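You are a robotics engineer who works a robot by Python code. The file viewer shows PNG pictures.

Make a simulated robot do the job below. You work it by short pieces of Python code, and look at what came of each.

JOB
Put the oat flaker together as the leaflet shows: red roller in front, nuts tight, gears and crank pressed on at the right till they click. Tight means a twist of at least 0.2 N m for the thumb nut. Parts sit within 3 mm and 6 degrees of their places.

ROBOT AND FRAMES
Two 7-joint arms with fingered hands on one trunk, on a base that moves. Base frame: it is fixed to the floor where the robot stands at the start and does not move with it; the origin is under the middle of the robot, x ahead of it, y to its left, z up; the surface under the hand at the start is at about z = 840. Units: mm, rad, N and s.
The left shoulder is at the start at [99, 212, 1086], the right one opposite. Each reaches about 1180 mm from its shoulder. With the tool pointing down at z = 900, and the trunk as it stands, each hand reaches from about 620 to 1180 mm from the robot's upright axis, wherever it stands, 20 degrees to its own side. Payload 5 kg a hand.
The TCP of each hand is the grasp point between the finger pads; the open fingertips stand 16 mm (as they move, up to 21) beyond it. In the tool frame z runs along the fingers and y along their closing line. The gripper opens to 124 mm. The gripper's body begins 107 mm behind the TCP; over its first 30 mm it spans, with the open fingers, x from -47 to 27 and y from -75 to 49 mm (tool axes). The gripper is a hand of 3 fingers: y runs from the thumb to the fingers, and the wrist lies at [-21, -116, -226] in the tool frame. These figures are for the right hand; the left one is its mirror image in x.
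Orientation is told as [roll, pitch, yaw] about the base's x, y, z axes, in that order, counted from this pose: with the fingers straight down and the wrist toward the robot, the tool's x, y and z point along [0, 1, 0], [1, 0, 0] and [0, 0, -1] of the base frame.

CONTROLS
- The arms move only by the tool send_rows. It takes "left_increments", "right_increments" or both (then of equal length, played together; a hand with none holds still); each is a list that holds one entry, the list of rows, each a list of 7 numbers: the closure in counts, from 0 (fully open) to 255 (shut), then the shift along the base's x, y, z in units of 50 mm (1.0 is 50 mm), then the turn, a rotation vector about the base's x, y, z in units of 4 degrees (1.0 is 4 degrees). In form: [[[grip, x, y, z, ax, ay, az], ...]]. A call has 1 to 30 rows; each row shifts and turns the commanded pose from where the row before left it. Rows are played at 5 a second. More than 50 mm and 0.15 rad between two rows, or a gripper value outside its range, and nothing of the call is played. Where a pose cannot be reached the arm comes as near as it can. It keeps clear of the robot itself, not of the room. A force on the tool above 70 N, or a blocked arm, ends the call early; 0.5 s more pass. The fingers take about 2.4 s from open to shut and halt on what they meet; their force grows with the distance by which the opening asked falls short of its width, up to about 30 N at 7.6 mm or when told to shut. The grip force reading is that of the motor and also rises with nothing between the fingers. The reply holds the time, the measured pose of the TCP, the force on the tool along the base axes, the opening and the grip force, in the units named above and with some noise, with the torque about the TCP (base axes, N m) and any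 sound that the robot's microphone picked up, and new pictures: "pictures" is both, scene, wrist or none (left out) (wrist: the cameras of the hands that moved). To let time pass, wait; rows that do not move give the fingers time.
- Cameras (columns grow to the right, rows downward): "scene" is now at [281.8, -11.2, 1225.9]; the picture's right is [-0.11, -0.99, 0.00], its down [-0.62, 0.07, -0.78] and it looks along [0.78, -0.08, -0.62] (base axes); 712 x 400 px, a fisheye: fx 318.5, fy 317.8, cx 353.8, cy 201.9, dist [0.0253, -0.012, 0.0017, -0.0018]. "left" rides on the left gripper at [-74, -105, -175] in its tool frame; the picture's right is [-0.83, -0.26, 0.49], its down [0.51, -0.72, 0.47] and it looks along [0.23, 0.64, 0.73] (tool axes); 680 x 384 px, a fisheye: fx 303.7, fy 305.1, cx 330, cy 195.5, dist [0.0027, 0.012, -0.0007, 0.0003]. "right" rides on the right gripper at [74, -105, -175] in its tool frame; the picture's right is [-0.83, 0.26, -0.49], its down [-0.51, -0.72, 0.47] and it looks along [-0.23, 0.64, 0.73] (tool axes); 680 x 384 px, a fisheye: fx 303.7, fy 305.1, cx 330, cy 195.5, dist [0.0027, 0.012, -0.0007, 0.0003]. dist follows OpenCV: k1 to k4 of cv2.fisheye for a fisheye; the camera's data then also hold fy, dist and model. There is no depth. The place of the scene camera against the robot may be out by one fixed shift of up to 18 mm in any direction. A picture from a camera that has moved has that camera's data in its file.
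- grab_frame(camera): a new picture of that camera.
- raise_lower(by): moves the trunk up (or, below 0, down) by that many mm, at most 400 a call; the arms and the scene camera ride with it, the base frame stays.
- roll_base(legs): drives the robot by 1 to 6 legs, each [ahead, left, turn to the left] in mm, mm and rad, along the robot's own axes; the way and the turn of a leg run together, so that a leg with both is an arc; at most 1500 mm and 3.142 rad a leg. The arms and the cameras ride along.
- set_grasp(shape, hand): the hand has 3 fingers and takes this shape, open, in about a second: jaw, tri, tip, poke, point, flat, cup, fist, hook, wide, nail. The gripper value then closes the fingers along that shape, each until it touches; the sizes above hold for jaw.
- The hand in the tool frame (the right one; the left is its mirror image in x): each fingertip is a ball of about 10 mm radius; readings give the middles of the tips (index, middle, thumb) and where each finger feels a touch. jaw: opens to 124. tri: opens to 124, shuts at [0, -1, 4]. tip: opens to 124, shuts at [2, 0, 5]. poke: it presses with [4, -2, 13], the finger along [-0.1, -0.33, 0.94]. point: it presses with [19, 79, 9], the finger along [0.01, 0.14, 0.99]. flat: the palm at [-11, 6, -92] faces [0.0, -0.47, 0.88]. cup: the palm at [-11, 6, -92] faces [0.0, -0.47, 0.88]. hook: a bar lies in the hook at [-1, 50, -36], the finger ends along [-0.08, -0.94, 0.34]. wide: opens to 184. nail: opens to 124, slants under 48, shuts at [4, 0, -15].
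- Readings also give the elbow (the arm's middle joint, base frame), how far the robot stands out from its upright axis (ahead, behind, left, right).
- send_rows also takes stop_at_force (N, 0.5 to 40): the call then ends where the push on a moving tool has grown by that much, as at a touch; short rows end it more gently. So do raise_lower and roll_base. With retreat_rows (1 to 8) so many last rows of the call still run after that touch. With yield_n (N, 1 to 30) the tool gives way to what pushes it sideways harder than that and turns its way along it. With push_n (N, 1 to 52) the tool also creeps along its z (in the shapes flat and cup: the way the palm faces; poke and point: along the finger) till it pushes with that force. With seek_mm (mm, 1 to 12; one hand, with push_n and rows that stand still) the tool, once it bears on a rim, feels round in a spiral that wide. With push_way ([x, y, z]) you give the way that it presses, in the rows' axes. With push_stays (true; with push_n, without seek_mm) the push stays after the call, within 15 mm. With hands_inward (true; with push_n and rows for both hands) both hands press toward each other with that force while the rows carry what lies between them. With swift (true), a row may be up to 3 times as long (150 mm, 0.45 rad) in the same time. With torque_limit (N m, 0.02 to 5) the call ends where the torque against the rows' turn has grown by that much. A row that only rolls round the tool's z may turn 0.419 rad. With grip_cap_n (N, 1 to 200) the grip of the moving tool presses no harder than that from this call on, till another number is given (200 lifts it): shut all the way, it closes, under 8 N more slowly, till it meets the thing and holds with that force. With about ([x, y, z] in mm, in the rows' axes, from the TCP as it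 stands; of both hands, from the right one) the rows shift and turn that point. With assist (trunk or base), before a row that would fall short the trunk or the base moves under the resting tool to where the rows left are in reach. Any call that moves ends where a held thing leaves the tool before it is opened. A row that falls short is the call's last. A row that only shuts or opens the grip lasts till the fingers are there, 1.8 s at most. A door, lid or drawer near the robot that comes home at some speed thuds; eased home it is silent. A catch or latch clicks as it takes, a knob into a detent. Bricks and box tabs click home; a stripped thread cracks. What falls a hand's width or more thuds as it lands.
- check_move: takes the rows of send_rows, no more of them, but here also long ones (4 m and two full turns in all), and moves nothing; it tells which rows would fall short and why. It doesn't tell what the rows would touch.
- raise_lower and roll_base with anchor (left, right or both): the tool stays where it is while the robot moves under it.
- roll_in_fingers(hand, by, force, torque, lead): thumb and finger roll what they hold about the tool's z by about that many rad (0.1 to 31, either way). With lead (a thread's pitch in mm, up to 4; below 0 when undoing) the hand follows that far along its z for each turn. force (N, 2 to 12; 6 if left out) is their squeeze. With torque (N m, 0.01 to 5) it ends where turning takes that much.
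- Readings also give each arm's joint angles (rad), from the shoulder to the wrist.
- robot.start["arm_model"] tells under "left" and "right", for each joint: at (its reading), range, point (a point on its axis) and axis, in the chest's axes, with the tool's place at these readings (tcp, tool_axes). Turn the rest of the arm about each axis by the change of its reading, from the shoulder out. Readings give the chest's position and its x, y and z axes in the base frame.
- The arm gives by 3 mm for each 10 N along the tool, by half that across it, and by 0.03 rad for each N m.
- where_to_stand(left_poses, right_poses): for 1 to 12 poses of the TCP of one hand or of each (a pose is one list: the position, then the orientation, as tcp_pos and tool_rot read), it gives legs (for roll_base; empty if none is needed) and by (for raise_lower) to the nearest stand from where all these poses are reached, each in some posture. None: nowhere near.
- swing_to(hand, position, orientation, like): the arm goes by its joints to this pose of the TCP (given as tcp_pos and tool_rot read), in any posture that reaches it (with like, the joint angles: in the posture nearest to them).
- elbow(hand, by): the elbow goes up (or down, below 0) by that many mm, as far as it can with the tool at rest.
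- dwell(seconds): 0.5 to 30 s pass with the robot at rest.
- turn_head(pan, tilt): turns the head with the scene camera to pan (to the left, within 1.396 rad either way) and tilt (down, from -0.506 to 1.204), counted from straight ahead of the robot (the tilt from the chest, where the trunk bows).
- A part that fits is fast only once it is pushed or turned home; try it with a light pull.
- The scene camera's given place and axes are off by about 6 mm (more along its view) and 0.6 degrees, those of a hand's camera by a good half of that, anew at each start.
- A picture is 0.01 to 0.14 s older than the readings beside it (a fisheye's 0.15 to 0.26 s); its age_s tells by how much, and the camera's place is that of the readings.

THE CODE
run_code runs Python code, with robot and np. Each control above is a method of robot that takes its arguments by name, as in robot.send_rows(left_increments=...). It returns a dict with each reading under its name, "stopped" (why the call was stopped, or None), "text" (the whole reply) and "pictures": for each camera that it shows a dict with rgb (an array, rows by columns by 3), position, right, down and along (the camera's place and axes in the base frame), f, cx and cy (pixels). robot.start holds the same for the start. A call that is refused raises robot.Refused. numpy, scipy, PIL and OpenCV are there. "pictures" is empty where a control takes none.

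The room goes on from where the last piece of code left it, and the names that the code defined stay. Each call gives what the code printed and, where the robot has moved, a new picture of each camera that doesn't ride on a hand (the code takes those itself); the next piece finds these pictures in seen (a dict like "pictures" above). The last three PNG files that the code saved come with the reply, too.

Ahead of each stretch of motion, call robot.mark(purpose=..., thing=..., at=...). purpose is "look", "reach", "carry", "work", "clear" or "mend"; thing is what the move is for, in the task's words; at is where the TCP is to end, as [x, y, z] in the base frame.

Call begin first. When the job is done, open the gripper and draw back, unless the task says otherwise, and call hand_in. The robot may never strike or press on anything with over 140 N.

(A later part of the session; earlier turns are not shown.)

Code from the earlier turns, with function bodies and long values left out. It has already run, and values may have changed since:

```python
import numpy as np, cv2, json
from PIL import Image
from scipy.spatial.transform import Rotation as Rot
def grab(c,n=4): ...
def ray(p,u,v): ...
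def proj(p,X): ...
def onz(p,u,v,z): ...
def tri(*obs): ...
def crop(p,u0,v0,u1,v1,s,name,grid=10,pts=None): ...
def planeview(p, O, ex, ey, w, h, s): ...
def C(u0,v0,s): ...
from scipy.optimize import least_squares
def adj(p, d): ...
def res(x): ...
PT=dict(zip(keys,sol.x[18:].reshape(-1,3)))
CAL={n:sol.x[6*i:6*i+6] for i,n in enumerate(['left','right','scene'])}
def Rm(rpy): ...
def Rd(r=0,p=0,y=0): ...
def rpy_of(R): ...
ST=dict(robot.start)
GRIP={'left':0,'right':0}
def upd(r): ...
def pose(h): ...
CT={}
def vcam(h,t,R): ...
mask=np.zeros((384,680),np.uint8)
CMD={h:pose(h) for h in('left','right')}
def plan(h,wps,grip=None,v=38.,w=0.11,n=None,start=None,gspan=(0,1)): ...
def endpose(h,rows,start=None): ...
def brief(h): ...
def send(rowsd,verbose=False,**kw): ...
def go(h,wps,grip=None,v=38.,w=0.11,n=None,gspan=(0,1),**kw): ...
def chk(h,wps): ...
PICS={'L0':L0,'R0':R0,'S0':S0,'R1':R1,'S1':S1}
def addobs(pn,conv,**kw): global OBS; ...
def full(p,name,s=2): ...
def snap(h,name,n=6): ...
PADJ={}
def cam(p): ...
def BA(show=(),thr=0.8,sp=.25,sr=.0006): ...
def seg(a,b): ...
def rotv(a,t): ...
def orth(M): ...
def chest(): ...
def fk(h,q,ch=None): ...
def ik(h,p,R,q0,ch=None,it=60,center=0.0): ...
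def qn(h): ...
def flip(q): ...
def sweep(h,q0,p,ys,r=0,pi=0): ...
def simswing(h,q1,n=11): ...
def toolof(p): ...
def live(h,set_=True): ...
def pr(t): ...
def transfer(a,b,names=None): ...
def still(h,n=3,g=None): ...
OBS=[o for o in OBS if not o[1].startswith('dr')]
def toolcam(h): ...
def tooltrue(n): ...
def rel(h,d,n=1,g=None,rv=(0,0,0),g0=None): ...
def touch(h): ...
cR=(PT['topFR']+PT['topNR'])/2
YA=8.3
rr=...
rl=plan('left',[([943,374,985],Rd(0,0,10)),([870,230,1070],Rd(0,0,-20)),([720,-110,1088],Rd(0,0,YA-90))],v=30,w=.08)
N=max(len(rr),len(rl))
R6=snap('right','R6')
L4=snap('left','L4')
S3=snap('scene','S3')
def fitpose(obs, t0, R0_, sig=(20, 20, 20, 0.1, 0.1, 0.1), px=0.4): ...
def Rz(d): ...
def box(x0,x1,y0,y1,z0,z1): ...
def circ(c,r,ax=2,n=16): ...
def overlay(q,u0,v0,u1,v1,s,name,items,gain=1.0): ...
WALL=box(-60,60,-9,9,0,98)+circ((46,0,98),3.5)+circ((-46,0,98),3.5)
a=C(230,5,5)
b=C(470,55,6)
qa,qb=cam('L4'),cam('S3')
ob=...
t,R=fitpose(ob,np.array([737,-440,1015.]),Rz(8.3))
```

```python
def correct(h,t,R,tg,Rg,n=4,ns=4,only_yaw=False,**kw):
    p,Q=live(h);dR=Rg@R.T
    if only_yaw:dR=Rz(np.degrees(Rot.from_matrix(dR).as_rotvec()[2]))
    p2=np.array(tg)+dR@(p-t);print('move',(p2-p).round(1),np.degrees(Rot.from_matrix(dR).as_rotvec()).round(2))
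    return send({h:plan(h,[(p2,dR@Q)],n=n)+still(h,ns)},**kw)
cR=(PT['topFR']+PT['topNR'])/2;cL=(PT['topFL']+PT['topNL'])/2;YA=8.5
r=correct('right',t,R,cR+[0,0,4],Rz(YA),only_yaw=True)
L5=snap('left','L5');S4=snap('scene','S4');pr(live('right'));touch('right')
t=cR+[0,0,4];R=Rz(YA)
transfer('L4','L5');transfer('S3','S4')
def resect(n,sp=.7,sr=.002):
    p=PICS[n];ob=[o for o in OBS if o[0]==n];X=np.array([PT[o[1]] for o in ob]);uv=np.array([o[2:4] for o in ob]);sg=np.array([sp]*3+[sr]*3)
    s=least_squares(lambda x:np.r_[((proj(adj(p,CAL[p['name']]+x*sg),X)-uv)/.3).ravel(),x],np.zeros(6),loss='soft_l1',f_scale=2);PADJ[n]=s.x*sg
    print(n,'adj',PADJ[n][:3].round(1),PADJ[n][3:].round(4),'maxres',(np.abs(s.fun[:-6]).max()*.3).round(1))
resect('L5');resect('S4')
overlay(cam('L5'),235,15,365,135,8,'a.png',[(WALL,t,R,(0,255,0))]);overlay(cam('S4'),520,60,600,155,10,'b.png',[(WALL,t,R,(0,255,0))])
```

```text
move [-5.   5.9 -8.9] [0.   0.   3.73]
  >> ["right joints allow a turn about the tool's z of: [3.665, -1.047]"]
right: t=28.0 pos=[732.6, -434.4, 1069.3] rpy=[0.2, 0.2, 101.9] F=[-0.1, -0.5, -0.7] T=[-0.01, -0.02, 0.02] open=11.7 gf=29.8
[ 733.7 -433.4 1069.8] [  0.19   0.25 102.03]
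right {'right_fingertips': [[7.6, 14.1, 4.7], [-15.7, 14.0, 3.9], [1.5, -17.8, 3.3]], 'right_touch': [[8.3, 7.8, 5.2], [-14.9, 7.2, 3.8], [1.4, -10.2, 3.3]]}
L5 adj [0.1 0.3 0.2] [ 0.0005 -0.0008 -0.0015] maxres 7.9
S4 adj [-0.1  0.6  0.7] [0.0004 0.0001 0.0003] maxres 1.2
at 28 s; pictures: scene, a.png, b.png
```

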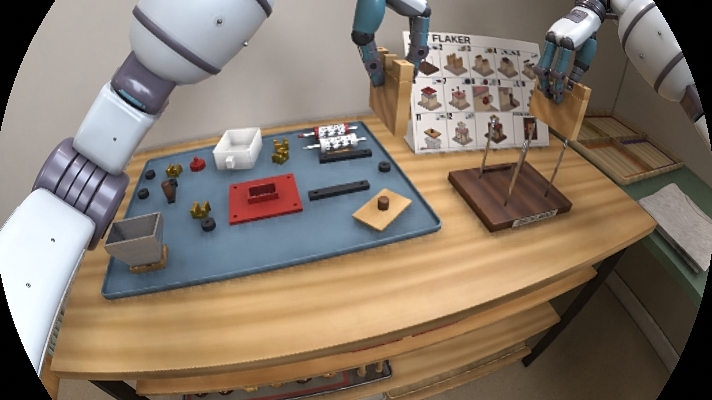

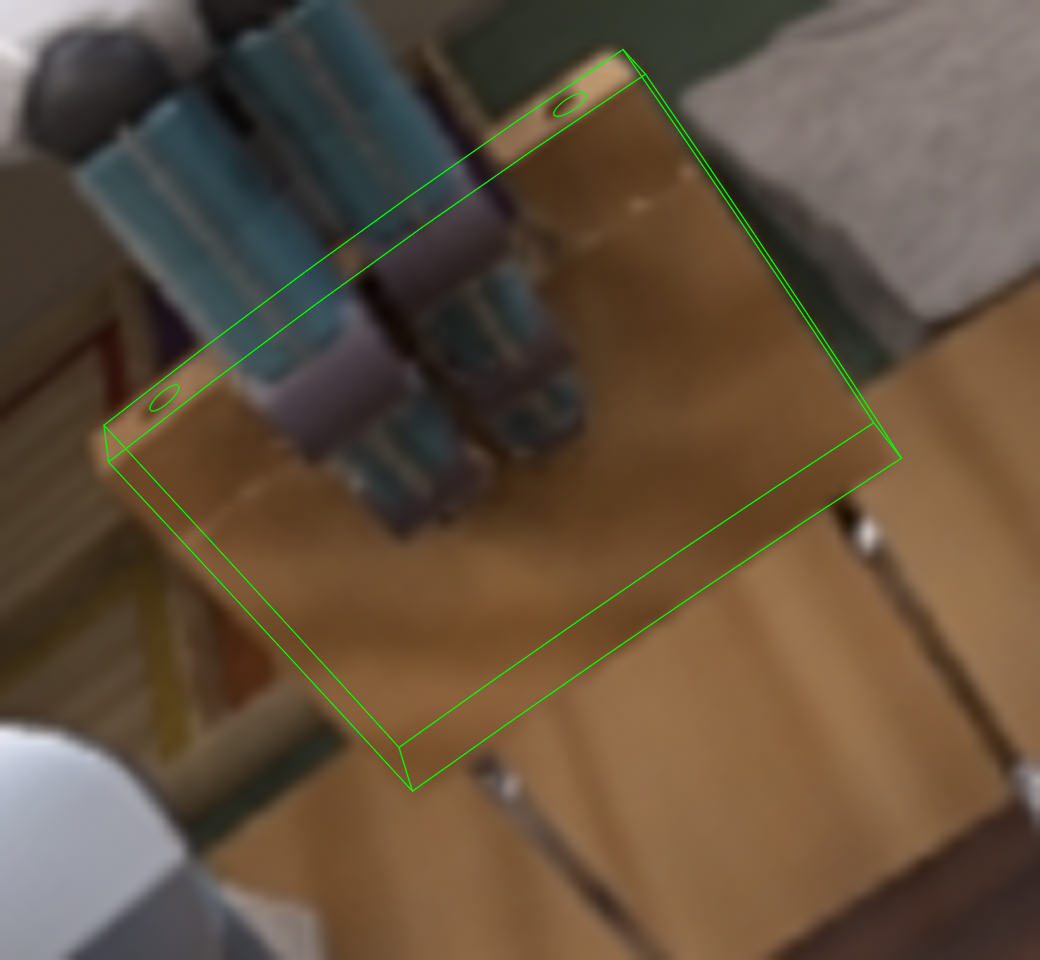

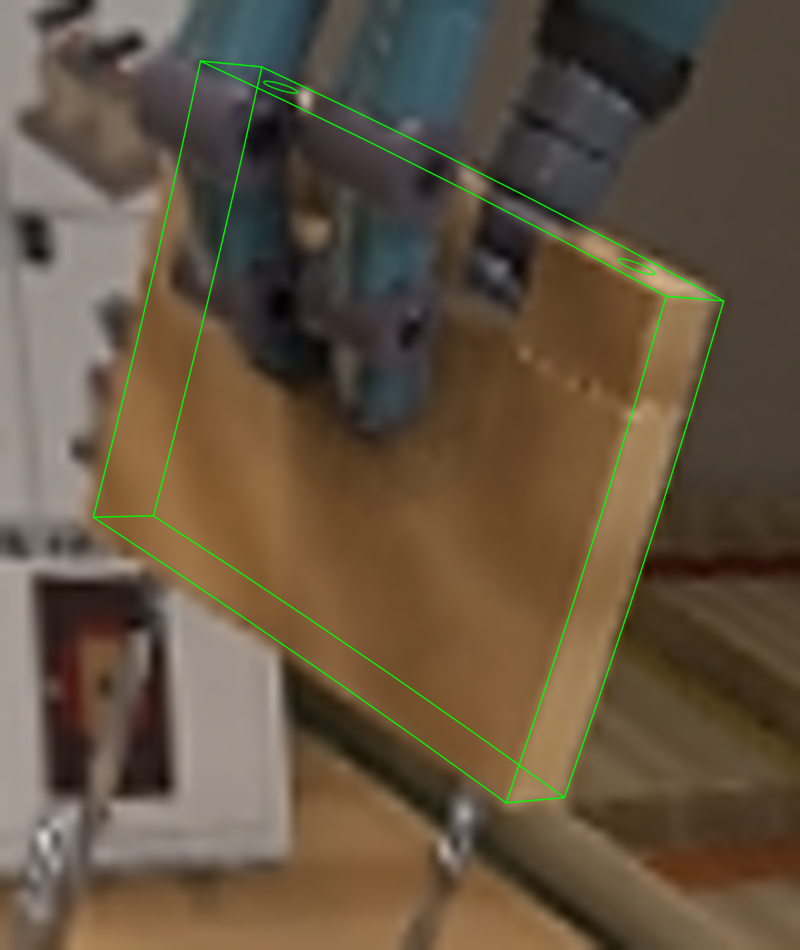

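```python
from scipy.ndimage import map_coordinates
def edgemeas(q,E,t,R,rng=2.5,step=1.5,ming=5):
    out=[];im=q['rgb'].astype(np.float32);s=np.arange(-rng-1,rng+1.01,.25)
    for a,b in E:
        a=np.array(a,float);b=np.array(b,float);L=np.linalg.norm(proj(q,t+R@a)-proj(q,t+R@b));n=max(1,int(L/step))
        for k in (np.arange(n)+.5)/n:
            m=a+(b-a)*k;u=proj(q,t+R@m);d=proj(q,t+R@(m+(b-a)*.01))-u;d/=np.linalg.norm(d);nn=np.array([-d[1],d[0]])
            pr_=np.zeros((len(s),3))
            for o in(-.7,0,.7):
                P=u+s[:,None]*nn+o*d
                pr_+=np.stack([map_coordinates(im[...,c],[P[:,1],P[:,0]],order=1,mode='nearest') for c in range(3)],1)/3
            g=np.linalg.norm(pr_[8:]-pr_[:-8],axis=1)/2;sc=s[4:-4];i=np.argmax(g*np.exp(-(sc/rng)**2/2))
            while 0<i<len(g)-1 and max(g[i-1],g[i+1])>g[i]: i+=1 if g[i+1]>g[i-1] else -1
            if i in(0,len(g)-1) or g[i]<ming:continue
            lo,hi=max(0,i-3),min(len(g),i+4);w=np.maximum(g[lo:hi]-.7*g[i],0);off=(w*sc[lo:hi]).sum()/w.sum()
            out.append((m,u+off*nn,nn,min(1,g[i]/20)))
    return out
def edgefit(views,t0,R0_,sig=(10,10,10,.05,.05,.05),rngs=(3,2,1.5),pts=(),Rprior=None):
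    t,R=np.array(t0,float),R0_;sig=np.array(sig,float);Rp=R0_ if Rprior is None else Rprior
    for rg in rngs:
        ms=[]
        for q,E in views:
            o=edgemeas(q,E,t,R,rg)
            if o:ms.append((q,*[np.array(z) for z in zip(*o)]))
        def f(x):
            R2=Rot.from_rotvec(x[3:]*sig[3:]).as_matrix()@Rp;t2=t0+x[:3]*sig[:3]
            r=[((proj(q,t2+m@R2.T)-u)*n).sum(1)*w/.6 for q,m,u,n,w in ms]
            r+=[(proj(q,t2+R2@np.array(m,float))-uv)/.25 for q,m,uv in pts]
            return np.r_[np.concatenate(r),x]
        s=least_squares(f,np.r_[(t-t0)/sig[:3],Rot.from_matrix(R@Rp.T).as_rotvec()/sig[3:]],loss='cauchy',f_scale=1.0);x=s.x*sig
        R=Rot.from_rotvec(x[3:]).as_matrix()@Rp;t=t0+x[:3]
    sd=np.sqrt(np.diag(np.linalg.inv(s.jac.T@s.jac+1e-9*np.eye(6))))*sig
    print('efit t',t.round(1),'eul',Rot.from_matrix(R).as_euler('xyz',degrees=True).round(2),'sd',sd[:3].round(2),np.degrees(sd[3:]).round(2),'n',len(s.fun),'med',np.median(np.abs(s.fun)).round(2)*.6)
    return t,R
EL=[((-60,9,2),(-60,9,96)),((60,9,2),(60,9,96)),((-58,9,0),(58,9,0)),((-58,9,98),(-36,9,98)),((-58,-9,98),(-36,-9,98)),((58,-9,98),(40,-9,98)),((58,9,98),(40,9,98))]
ES=[((-60,9,2),(-60,9,96)),((-60,-9,2),(-60,-9,96)),((60,9,2),(60,9,65)),((-58,9,0),(58,9,0)),((-60,-8,0),(-60,8,0)),((-58,-9,98),(-36,-9,98))]
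t4,R4_=edgefit([(cam('L4'),EL),(cam('S3'),ES)],np.array([741.5,-443.3,1014.7]),Rz(4.8))
t,R=edgefit([(cam('L5'),EL),(cam('S4'),ES)],cR+[1.5,0,4],Rz(YA))
print('holes-rods',(t+R@[46,0,0]-PT['topFR']).round(1),(t+R@[-46,0,0]-PT['topNR']).round(1))
overlay(cam('L5'),235,15,365,135,8,'a.png',[(WALL,t,R,(0,255,0))]);overlay(cam('S4'),520,60,600,155,10,'b.png',[(WALL,t,R,(0,255,0))])
```

```text
efit t [ 739.3 -440.  1014.6] eul [0.3  0.79 6.31] sd [0.26 0.41 0.24] [0.36 0.23 0.3 ] n 273 med 0.186
efit t [ 737.  -435.5 1005.2] eul [ 0.62  0.89 10.13] sd [0.29 0.42 0.25] [0.36 0.24 0.33] n 270 med 0.186
holes-rods [0.2 2.9 2.7] [0.5 0.4 4.1]
at 28 s; pictures: a.png, b.png
```

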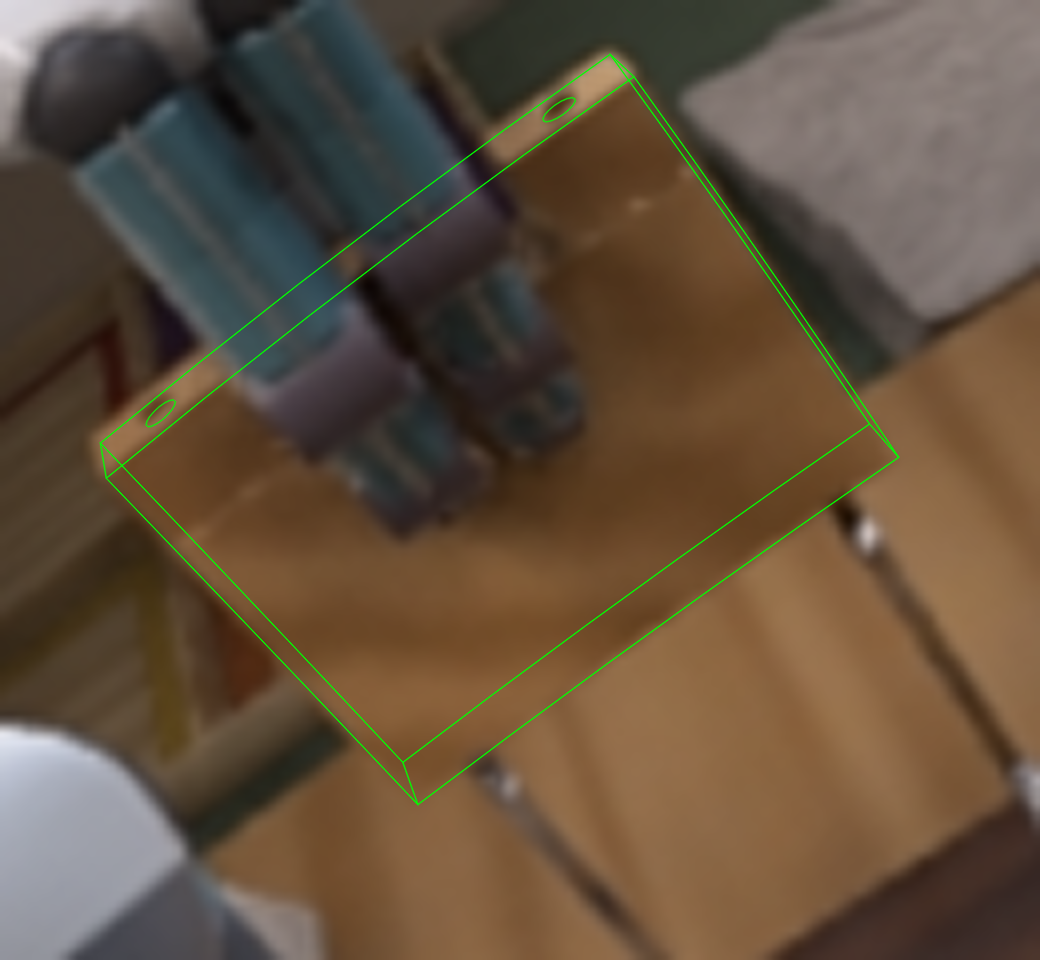

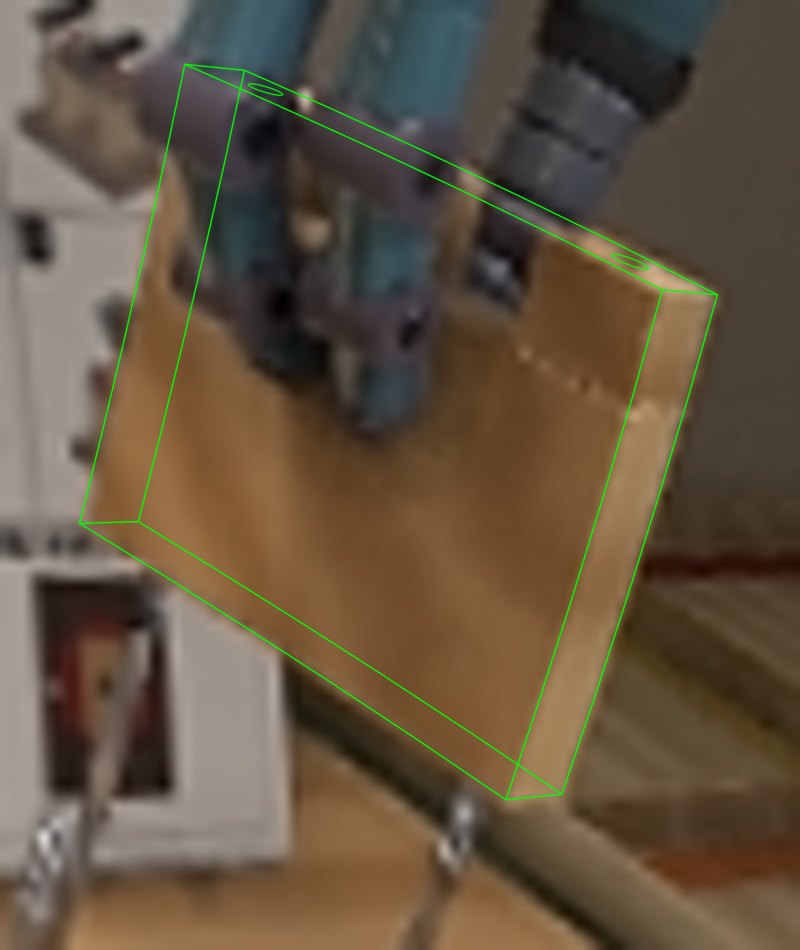

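```python
rows=rel('right',[-.5,-1.3,-1],2,rv=[0,-.5,-1.1])+rel('right',[0,0,-12],6)
r=send({'right':rows},stop_at_force=3)
pr(live('right'));touch('right')
```

```text
>> ["right joints allow a turn about the tool's z of: [3.665, -1.047]", "stopped in row 4 (right hand): the force on the tool changed by as much as was asked; the commanded pose now lies on the row's line, as far along as the tool got"]
STOPPED stopped in row 4 (right hand): the force on the tool changed by as much as was asked; the commanded pose now lies on the row's line, as far along as the tool got
right: t=29.4 pos=[731.7, -434.2, 1067.6] rpy=[-0.2, 0.3, 100.8] F=[-0.7, -0.6, -0.1] T=[0.01, 0.0, -0.04] open=11.7 gf=30.0
[ 730.9 -434.7 1066. ] [ -0.24   0.29 100.85]
right {'right_fingertips': [[7.6, 14.1, 4.7], [-15.7, 14.0, 3.9], [1.5, -17.8, 3.3]], 'right_touch': [[8.3, 7.4, 5.7], [-15.3, 6.6, 4.3], [1.3, -9.6, 3.2]]}
at 29 s; pictures: scene
```

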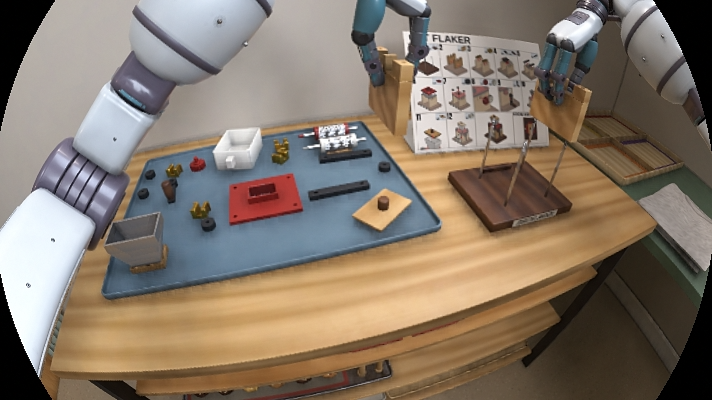

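```python
r=upd(robot.dwell(seconds=0.6));brief('right');print(ST.get('right_mean force'));pr(live('right'))
L6=snap('left','L6');S5=snap('scene','S5')
OBS=[o for o in OBS if not(o[0] in('L5','S4') and o[1] in('topNR','topFR'))]
transfer('L5','L6');transfer('S4','S5');resect('L6');resect('S5')
t,R=edgefit([(cam('L6'),EL),(cam('S5'),ES)],cR+[0,0,1],Rz(YA))
print('holes-rods',(t+R@[46,0,0]-PT['topFR']).round(1),(t+R@[-46,0,0]-PT['topNR']).round(1))
RODS=[(PT['rod'+k],PT['top'+k]) for k in('FL','FR','NL','NR')]
I3=np.eye(3);Z3=np.zeros(3)
crop(L6,235,15,385,165,7,'a.png');crop(S5,520,60,600,165,10,'b.png')
overlay(cam('L6'),235,15,385,165,7,'c.png',[(WALL,t,R,(0,255,0)),(RODS,Z3,I3,(255,0,0))])
```

```text
right: t=30.0 pos=[731.7, -434.2, 1067.5] rpy=[-0.2, 0.3, 100.8] F=[-0.2, 0.6, -0.3] T=[0.02, -0.03, -0.03] open=12.0 gf=30.3
[-0.66, -0.05, 0.11]
[ 730.9 -434.8 1065.9] [ -0.23   0.28 100.82]
L6 adj [ 0.1 -0.1  0.7] [-0.0005  0.0002 -0.0004] maxres 0.6
S5 adj [-0.1  0.5  0.7] [0.0004 0.0001 0.0001] maxres 1.2
efit t [ 734.9 -435.6 1002.7] eul [0.21 0.36 9.01] sd [0.28 0.4  0.25] [0.34 0.23 0.29] n 266 med 0.186
holes-rods [-1.8  1.9  0.6] [-1.7  1.1  1.2]
at 30 s; pictures: scene, a.png, b.png, c.png
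```

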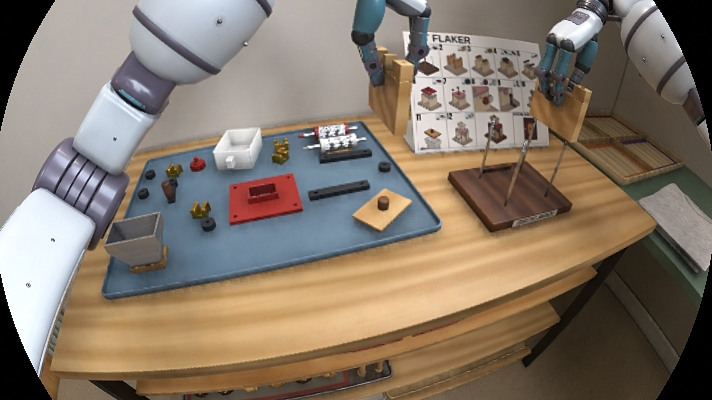

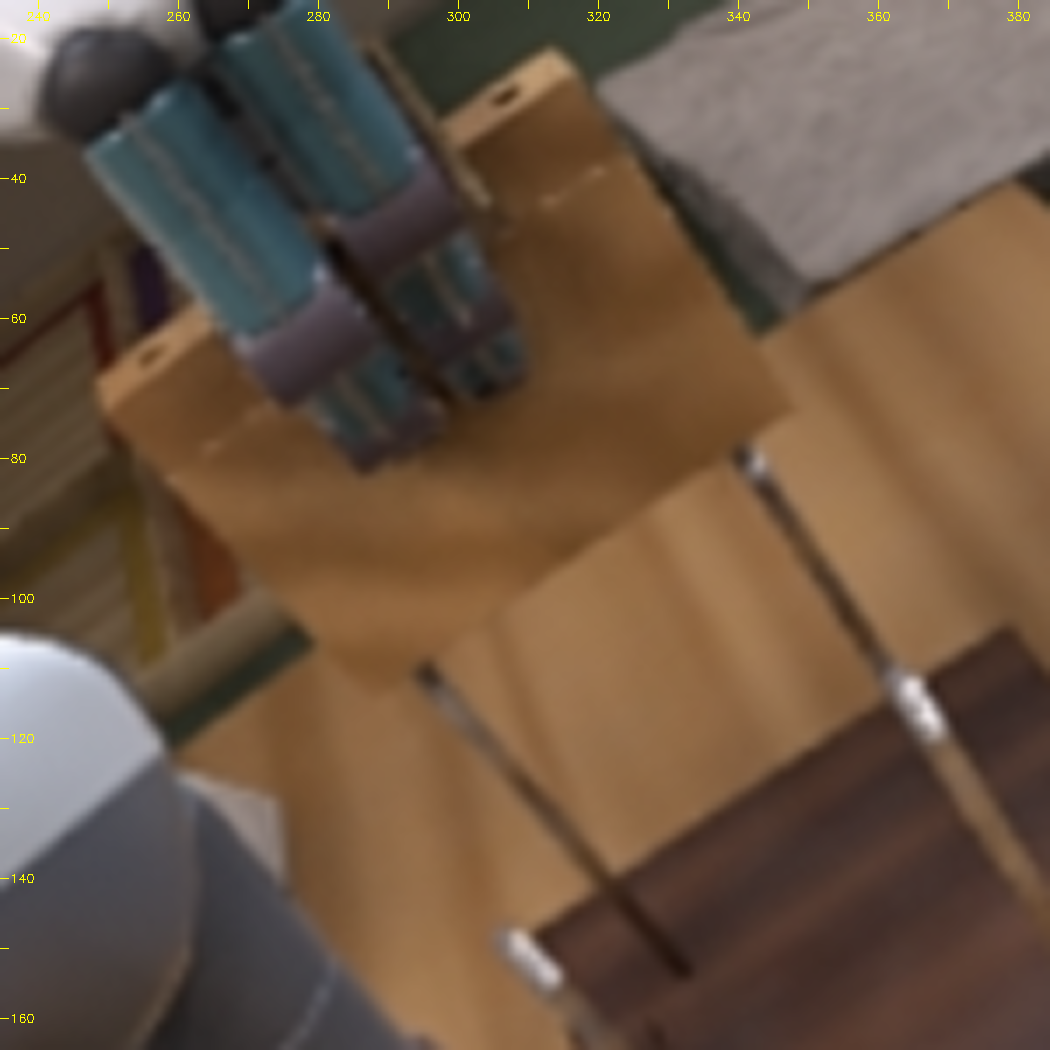

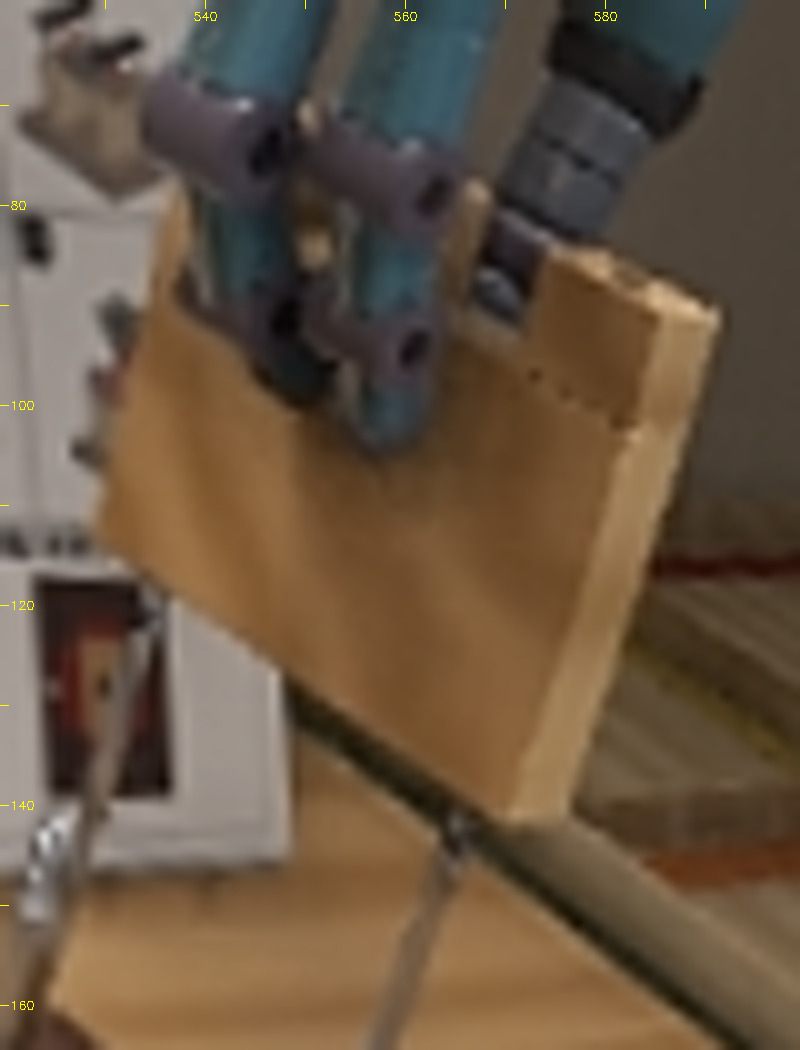

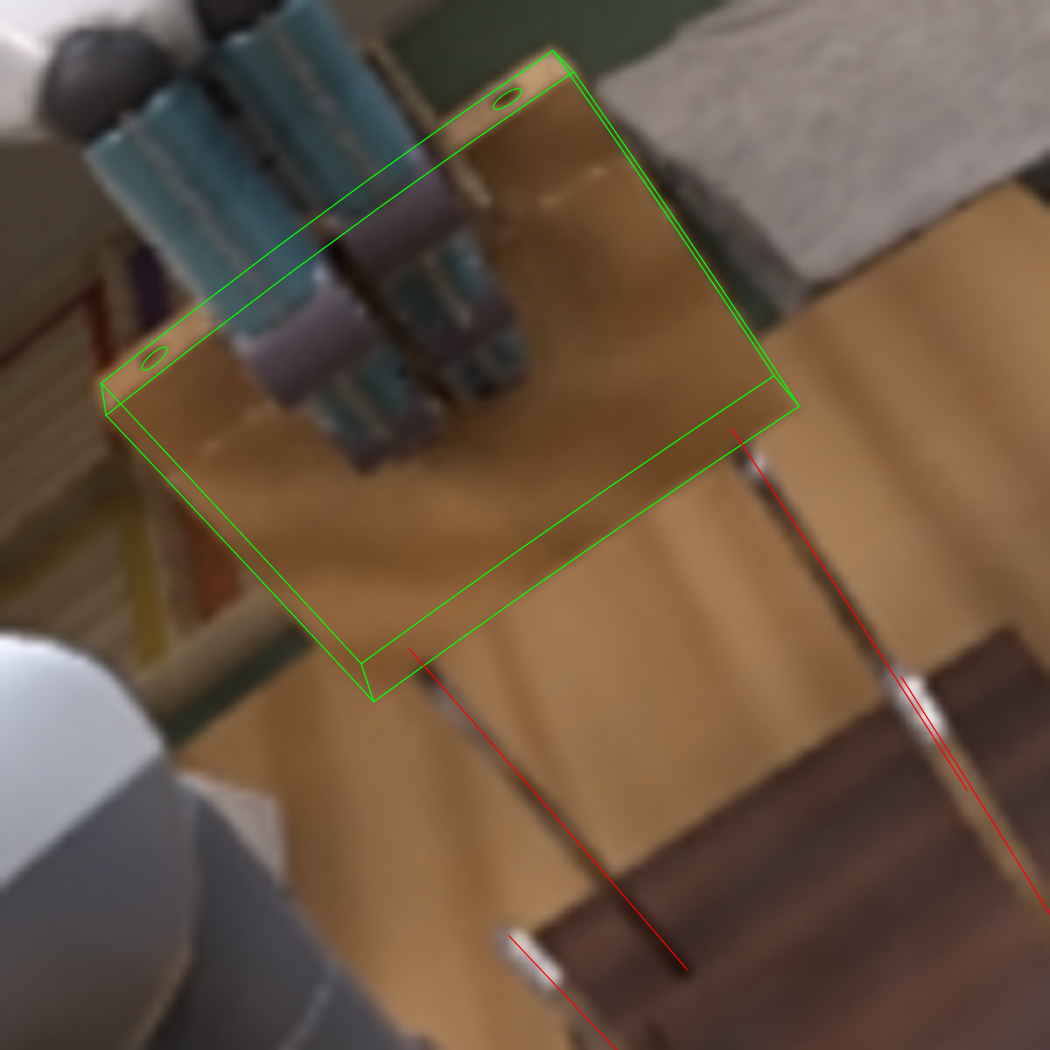

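```python
r=send({'right':rel('right',[1.8,-1.3,0.5],2,rv=[0,0,-.3])})
robot.mark(purpose='work',thing='side wall down the right rods',at=[733,-436,931])
r=send({'right':still('right',3)},push_n=6,seek_mm=4,verbose=True)
pr(live('right'))
```

```text
>> ["right joints allow a turn about the tool's z of: [3.665, -1.047]"]
right: t=30.9 pos=[733.7, -434.8, 1066.9] rpy=[-0.2, 0.3, 100.8] F=[-0.6, -0.3, -1.4] T=[0.0, 0.0, 0.04] open=12.0 gf=29.8
t: 49.6
left_tcp_pos: [719.6, -107.6, 1089.4]
left_tool_rot: [0.002, 0.001, -1.433]
left_force: [0.3, -0.3, -1.2]
left_mean force: [-0.02, 0.01, -1.22]
left_wrist_torque: [-0.02, -0.04, -0.02]
left_opening: 10.0
left_finger_force: 30.2
left_shape: jaw
left_fingertips: [[-6.8, 13.1, 4.9], [16.0, 14.7, 4.9], [1.2, -17.3, 3.5]]
left_touch: [[-5.9, 7.7, 3.6], [16.3, 7.7, 5.4], [0.7, -9.8, 4.0]]
left_joint angles: [2.037, 0.271, -0.822, 1.592, 1.525, -1.639, -0.187]
left_elbow: [567.0, 316.5, 1035.5]
right_tcp_pos: [732.7, -436.0, 997.3]
right_tool_rot: [-0.01, 0.001, 1.732]
right_force: [-0.9, 0.3, -0.6]
right_mean force: [0.12, -0.24, 1.31]
right_wrist_torque: [0.0, 0.01, -0.01]
right_opening: 12.0
right_finger_force: 29.4
right_shape: jaw
right_fingertips: [[6.9, 13.8, 3.2], [-15.7, 13.7, 4.7], [0.2, -17.5, 3.2]]
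right_touch: [[7.0, 7.0, 3.9], [-15.1, 6.4, 3.7], [-0.1, -11.0, 2.2]]
right_joint angles: [2.053, 1.054, -1.035, 1.351, 2.065, -1.813, -1.279]
right_elbow: [364.4, -612.4, 1064.1]
right joints allow a turn about the tool's z of: [4.363, -1.571]
the right tool went since the first touch: [-0.2, -0.5, -52.0]
trunk travel left (down, up): [-276.0, 288.0]
robot x, y, heading: [2.4, 0.5, -0.003]
stands out: [826.0, 297.0, 405.0, 706.0]
chest position: [82.7, 0.6, 1098.0]
chest axes: [[0.8077, 0.0001, -0.5896], [-0.0001, 1.0, 0.0001], [0.5896, -0.0001, 0.8077]]
head pan, tilt: [-0.106, 0.672]
right: t=49.6 pos=[732.7, -436.0, 997.3] rpy=[-0.6, 0.1, 99.2] F=[-0.9, 0.3, -0.6] T=[0.0, 0.01, -0.01] open=12.0 gf=29.4
[ 734.3 -435.2  996.6] [-6.200e-01 -3.000e-02  9.919e+01]
at 50 s; pictures: scene
```

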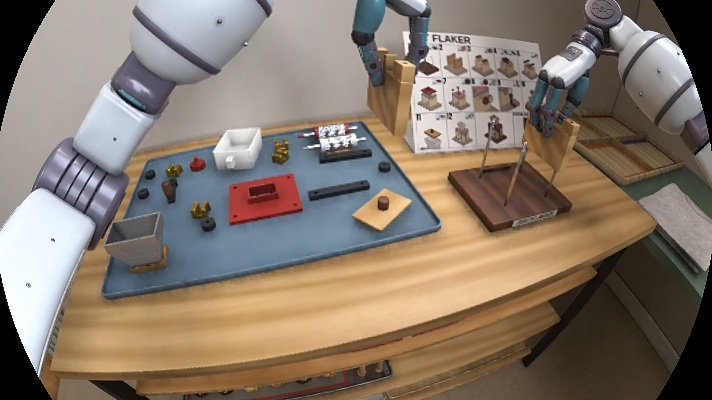

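```python
r=send({'right':rel('right',[0,0,-56],6)+rel('right',[0,0,-14],5)},stop_at_force=9)
pr(live('right'))
L7=snap('left','L7');R7=snap('right','R7');full(L7,'a.png');full(R7,'b.png')
```

```text
DEV right [-0.4 -0.9  4.1] 0.001
  >> ["right joints allow a turn about the tool's z of: [4.189, -1.745]"]
right: t=53.1 pos=[733.9, -436.1, 930.7] rpy=[-0.6, 0.0, 99.2] F=[0.3, -1.7, 6.0] T=[-0.03, -0.03, 0.04] open=12.0 gf=30.2
[ 732.9 -435.3  929.4] [-0.53 -0.1  99.21]
at 53 s; pictures: scene, a.png, b.png
```

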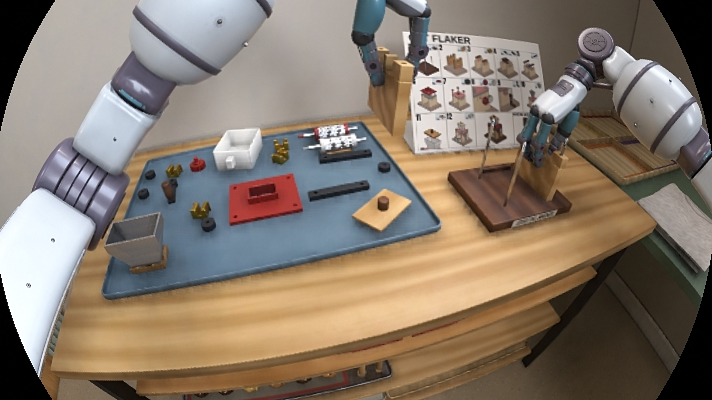

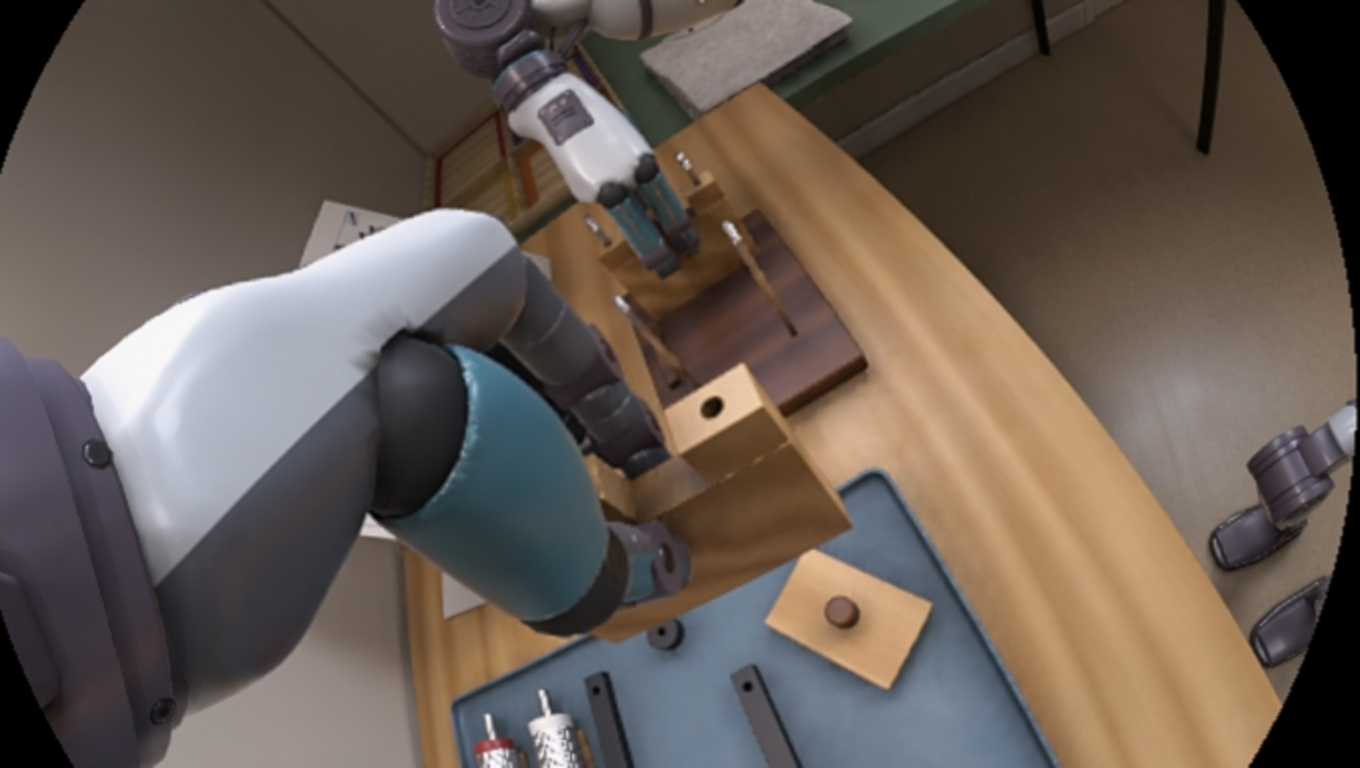

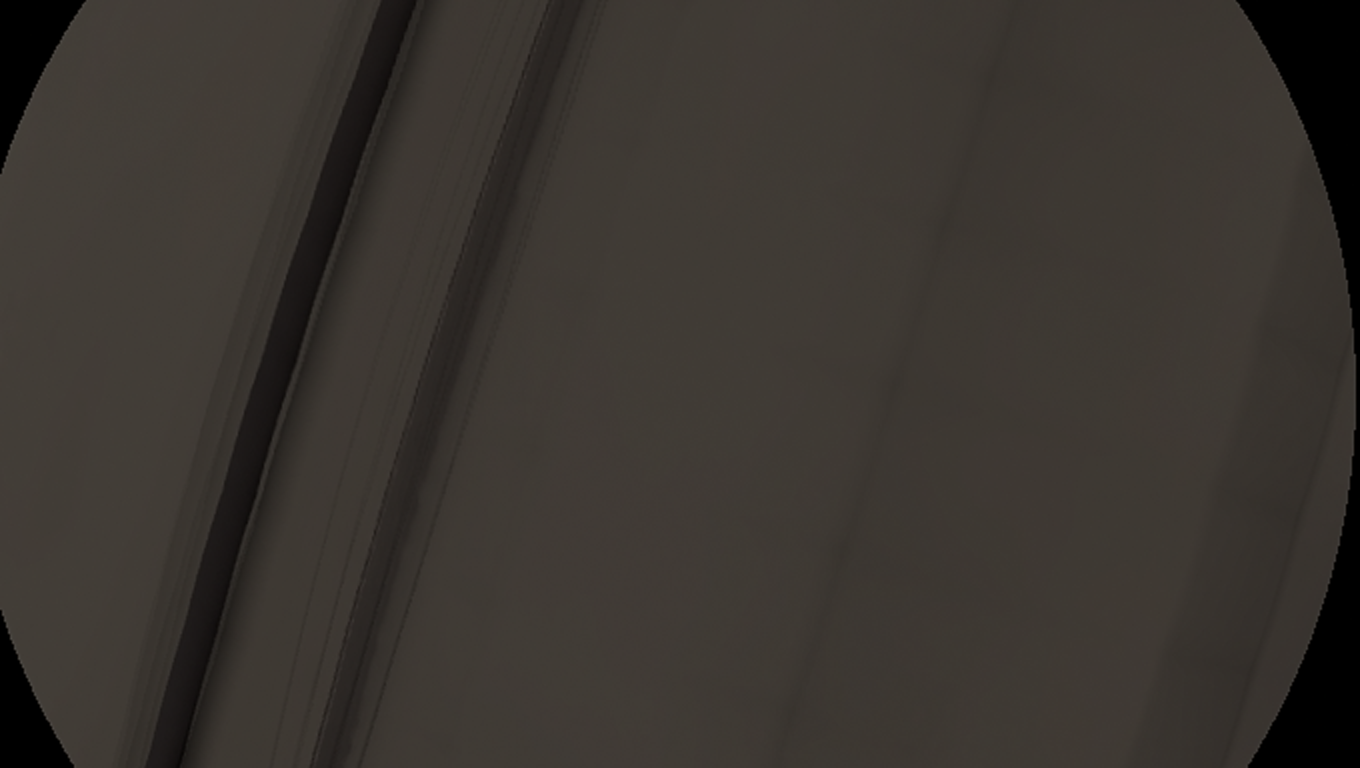

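```python
def segd(p,a,b):
    d=b-a;s=np.clip((p-a)@d/(d@d),0,1);return np.linalg.norm(p-a-s*d)
def camclear(h,q,ch=None):
    t,R,ax,pt=fk(h,q,ch);c=t+R@CT[h]['pos'];return segd(c,pt[5],pt[3])
print(camclear('right',qn('right')),camclear('left',qn('left')))
CA=(cR+cL)/2;RA=Rz(8.3);OA=np.array([CA[0],CA[1],PT['rodFL'][2]]);print(OA,cR,cL)
def A(a,b,z):return OA+RA@np.array([a,b,z],float)
HP=np.array([[9,91,15],[-26,91,15],[0,-83,15],[0,91,-60],[0,-83,-60],[0,60,-107],[0,-75,-107],[74,-105,-175],[-21,-116,-226]],float)
tg=np.array([A(a,b,z) for a in(-60,60) for b in(-70,70) for z in(80,150)])
best=[];rng=np.random.default_rng(1)
for i in range(60000):
    t=rng.uniform([560,-720,960],[800,-540,1150]);a=rng.uniform([-30,-55,-40],[40,10,50]);R=Rd(*a);p=vcam('right',t,R);uv=proj(p,tg)
    if (uv<8).any() or (uv[:,0]>674).any() or (uv[:,1]>376).any() or mask[uv[:,1].astype(int),uv[:,0].astype(int)].any():continue
    P=t+HP@R.T;Pa=(P-OA)@RA
    if P[:,2].min()<930 or ((Pa[:,1]>-185)&(Pa[:,0]>-150)).any():continue
    d=p['position']-A(0,0,100);dd=np.linalg.norm(d);el=np.degrees(np.arcsin(d[2]/dd));az=np.degrees(np.arctan2(-(d@RA)[1],-(d@RA)[0]))
    if not(20<el<50):continue
    best.append((dd,el,az,t.round(),a.round()))
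best.sort(key=lambda x:x[0])
for b in best[:14]:
    q,e,an,elb=ik('right',b[3],Rd(*b[4]),qn('right'),center=.3);print(np.round(b[:3]),b[3],b[4],q.round(2),round(e,1),round(camclear('right',q)),elb.round())
```

```text
28.344185966970187 96.68207605745768
[ 728.58536783 -381.74401533  865.86650564] [ 736.64993016 -437.14194262 1001.8465793 ] [ 720.52080551 -326.34608805 1001.96851372]
[279.  41.  37.] [ 713. -581.  984.] [ 2. -6.  8.] [ 1.86  1.52 -0.99  1.75  1.57 -1.06  0.09] 0.0 108 [ 154. -687. 1088.]
[281.  43.  27.] [ 632. -569.  963.] [  9.   6. -15.] [ 1.82  1.64 -0.98  1.91  1.49 -1.23  0.63] 0.0 108 [ 104. -690. 1106.]
[282.  34.  23.] [ 661. -560.  962.] [ 18. -12. -17.] [ 1.64  1.78 -0.98  2.02  1.38 -0.7   0.79] 0.0 108 [  50. -685. 1141.]
[283.  35.  22.] [ 667. -553.  970.] [ 21. -15. -18.] [ 1.59  1.8  -0.95  2.03  1.35 -0.6   0.86] 0.0 108 [  45. -684. 1149.]
[287.  43.  30.] [ 670. -567.  981.] [ 14.  -3. -13.] [ 1.81  1.64 -0.98  1.89  1.51 -1.03  0.6 ] 0.0 108 [ 101. -690. 1107.]
[288.  33.  19.] [ 649. -565.  970.] [ 11. -15. -14.] [ 1.65  1.81 -0.97  2.07  1.27 -0.72  0.79] 0.0 108 [  38. -683. 1148.]
[291.  37.  16.] [ 663. -557. 1001.] [ 10. -20. -14.] [ 1.67  1.79 -0.94  2.09  1.17 -0.72  0.86] 0.0 108 [  43. -684. 1144.]
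[292.  39.  19.] [ 650. -550.  983.] [ 28. -11. -35.] [ 1.58  1.85 -0.93  2.13  1.12 -0.71  1.37] 0.0 108 [  28. -679. 1164.]
[296.  44.  20.] [ 675. -561. 1020.] [  8. -15. -11.] [ 1.78  1.7  -0.93  2.    1.32 -0.91  0.66] 0.0 108 [  78. -689. 1120.]
[298.  49.  23.] [ 631. -553.  996.] [ 16.   3. -31.] [ 1.8   1.68 -0.92  2.02  1.39 -1.22  1.03] 0.0 108 [  83. -690. 1117.]
[298.  46.   6.] [ 624. -545. 1020.] [ 14. -13. -38.] [ 1.71  1.77 -0.86  2.22  1.04 -1.17  1.34] 0.0 108 [  51. -686. 1139.]
[298.  29.  13.] [ 639. -550.  977.] [ 21. -23. -24.] [ 1.63  1.9  -1.06  2.19  0.89 -0.53  1.32] 0.0 108 [ 1.000e+00 -6.740e+02  1.169e+03]
[301.  36.  37.] [ 675. -592.  962.] [10. -3.  4.] [ 1.81  1.61 -1.01  1.75  1.72 -1.03  0.11] 0.0 108 [ 117. -690. 1100.]
[302.  35.  15.] [ 604. -550.  963.] [ 22.  -6. -33.] [ 1.61  1.9  -0.96  2.18  1.24 -0.8   1.24] 0.0 108 [   5. -673. 1174.]
at 53 s; pictures: none, as the robot has not moved
```

```python
def tc(p):
    q=toolcam(p['name']);q['rgb']=p['rgb'];return q
RW=np.diag([1.,-1,-1])
EH=[((-60,9,2),(-60,9,72)),((-60,9,78),(-60,9,96)),((-58,9,0),(58,9,0)),((-58,9,98),(-33,9,98)),((-58,-9,98),(-35,-9,98)),((-60,-8,98),(-60,8,98))]+circ((-46,0,98),3.5,n=10)
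tw,Rw=edgefit([(tc(L7),EH)],np.array([3,-1.5,63.]),RW,sig=(5,5,1.5,.05,.05,.05),rngs=(5,3,2,1.5))
print(Rot.from_matrix(Rw@RW.T).as_rotvec(degrees=True))
overlay(tc(L7),290,170,440,330,6,'a.png',[(WALL,tw,Rw,(0,255,0))])
```

```text
efit t [ 3.6 -6.  62.4] eul [-1.7628e+02  1.7000e-01  1.3000e-01] sd [0.16 0.24 0.61] [0.14 0.12 0.13] n 218 med 0.06
[3.71745551 0.17770736 0.12300657]
at 53 s; pictures: a.png
```

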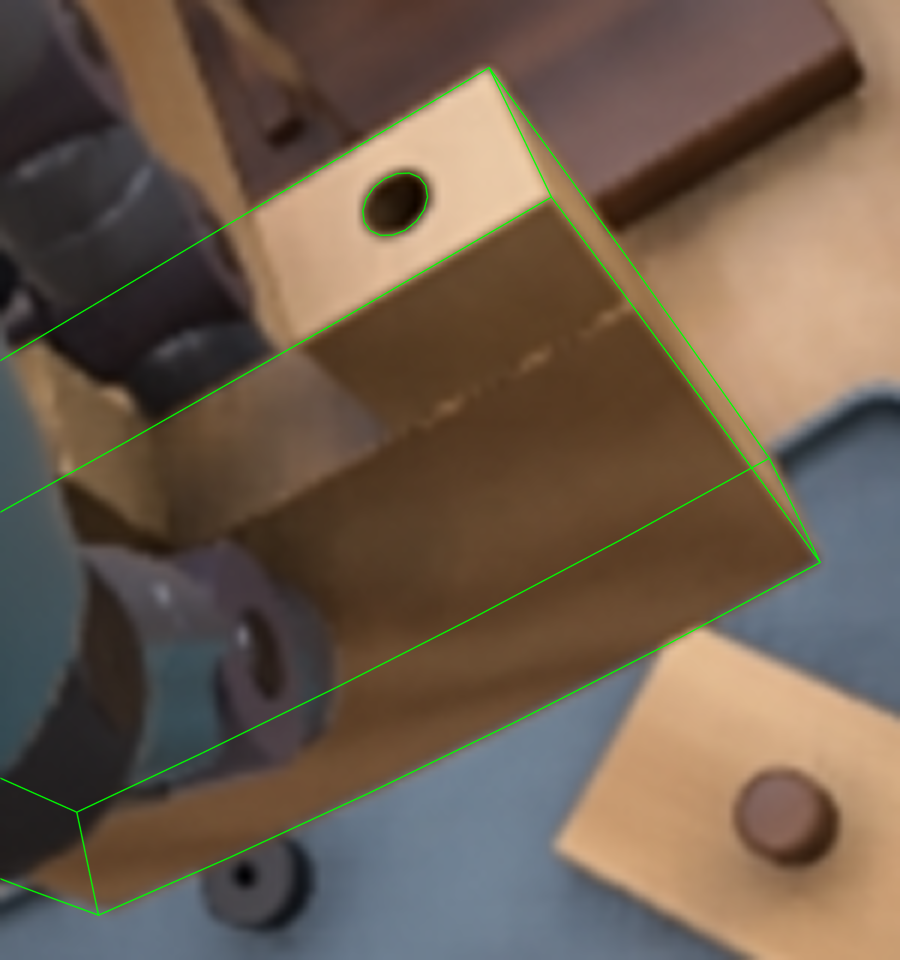

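```python
def handfor(tg,Rg,ti,Ri):
    R=Rg@Ri.T;return np.array(tg)-R@ti,R
robot.mark(purpose='clear',thing='side wall',at=[705,-590,1000])
live('right');live('left');p0=CMD['right'][0]
rr=still('right',1,160);GRIP['right']=160
rr+=plan('right',[(p0+[0,0,95],None),([725,-510,1045],Rd(0,0,60)),([705,-590,1003],Rd(2,-6,6))],v=34,w=.11)
r=send({'right':rr})
tl=handfor(cL+[0,0,7],Rz(YA),tw,Rw);pr(tl)
robot.mark(purpose='carry',thing='side wall onto the left rods',at=tl[0].round().tolist())
live('left')
r=send({'left':plan('left',[(tl[0]+[0,50,12],None),tl],v=30)+still('left',4)})
L8=snap('left','L8');R8=snap('right','R8');full(L8,'a.png');full(R8,'b.png');pr(live('left'));pr(live('right'))
```

```text
>> ["right joints allow a turn about the tool's z of: [1.571, -2.793]"]
right: t=60.0 pos=[705.8, -590.6, 1002.4] rpy=[1.9, -5.6, 5.9] F=[-0.2, -0.1, 0.5] T=[0.01, 0.0, 0.0] open=47.5 gf=0.0
[ 717.5 -328.8 1071.6] [ -0.18  -3.72 -81.37]
  >> ["left joints allow a turn about the tool's z of: [1.222, -2.618]"]
left: t=62.9 pos=[716.8, -330.6, 1072.0] rpy=[-0.2, -3.7, -81.4] F=[-0.2, 0.3, -1.1] T=[0.02, 0.03, -0.01] open=10.0 gf=29.8
[ 718.3 -329.7 1070.9] [ -0.19  -3.69 -81.41]
[ 705.1 -590.1 1000.9] [ 1.86 -5.73  6.05]
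at 63 s; pictures: scene, a.png, b.png
```

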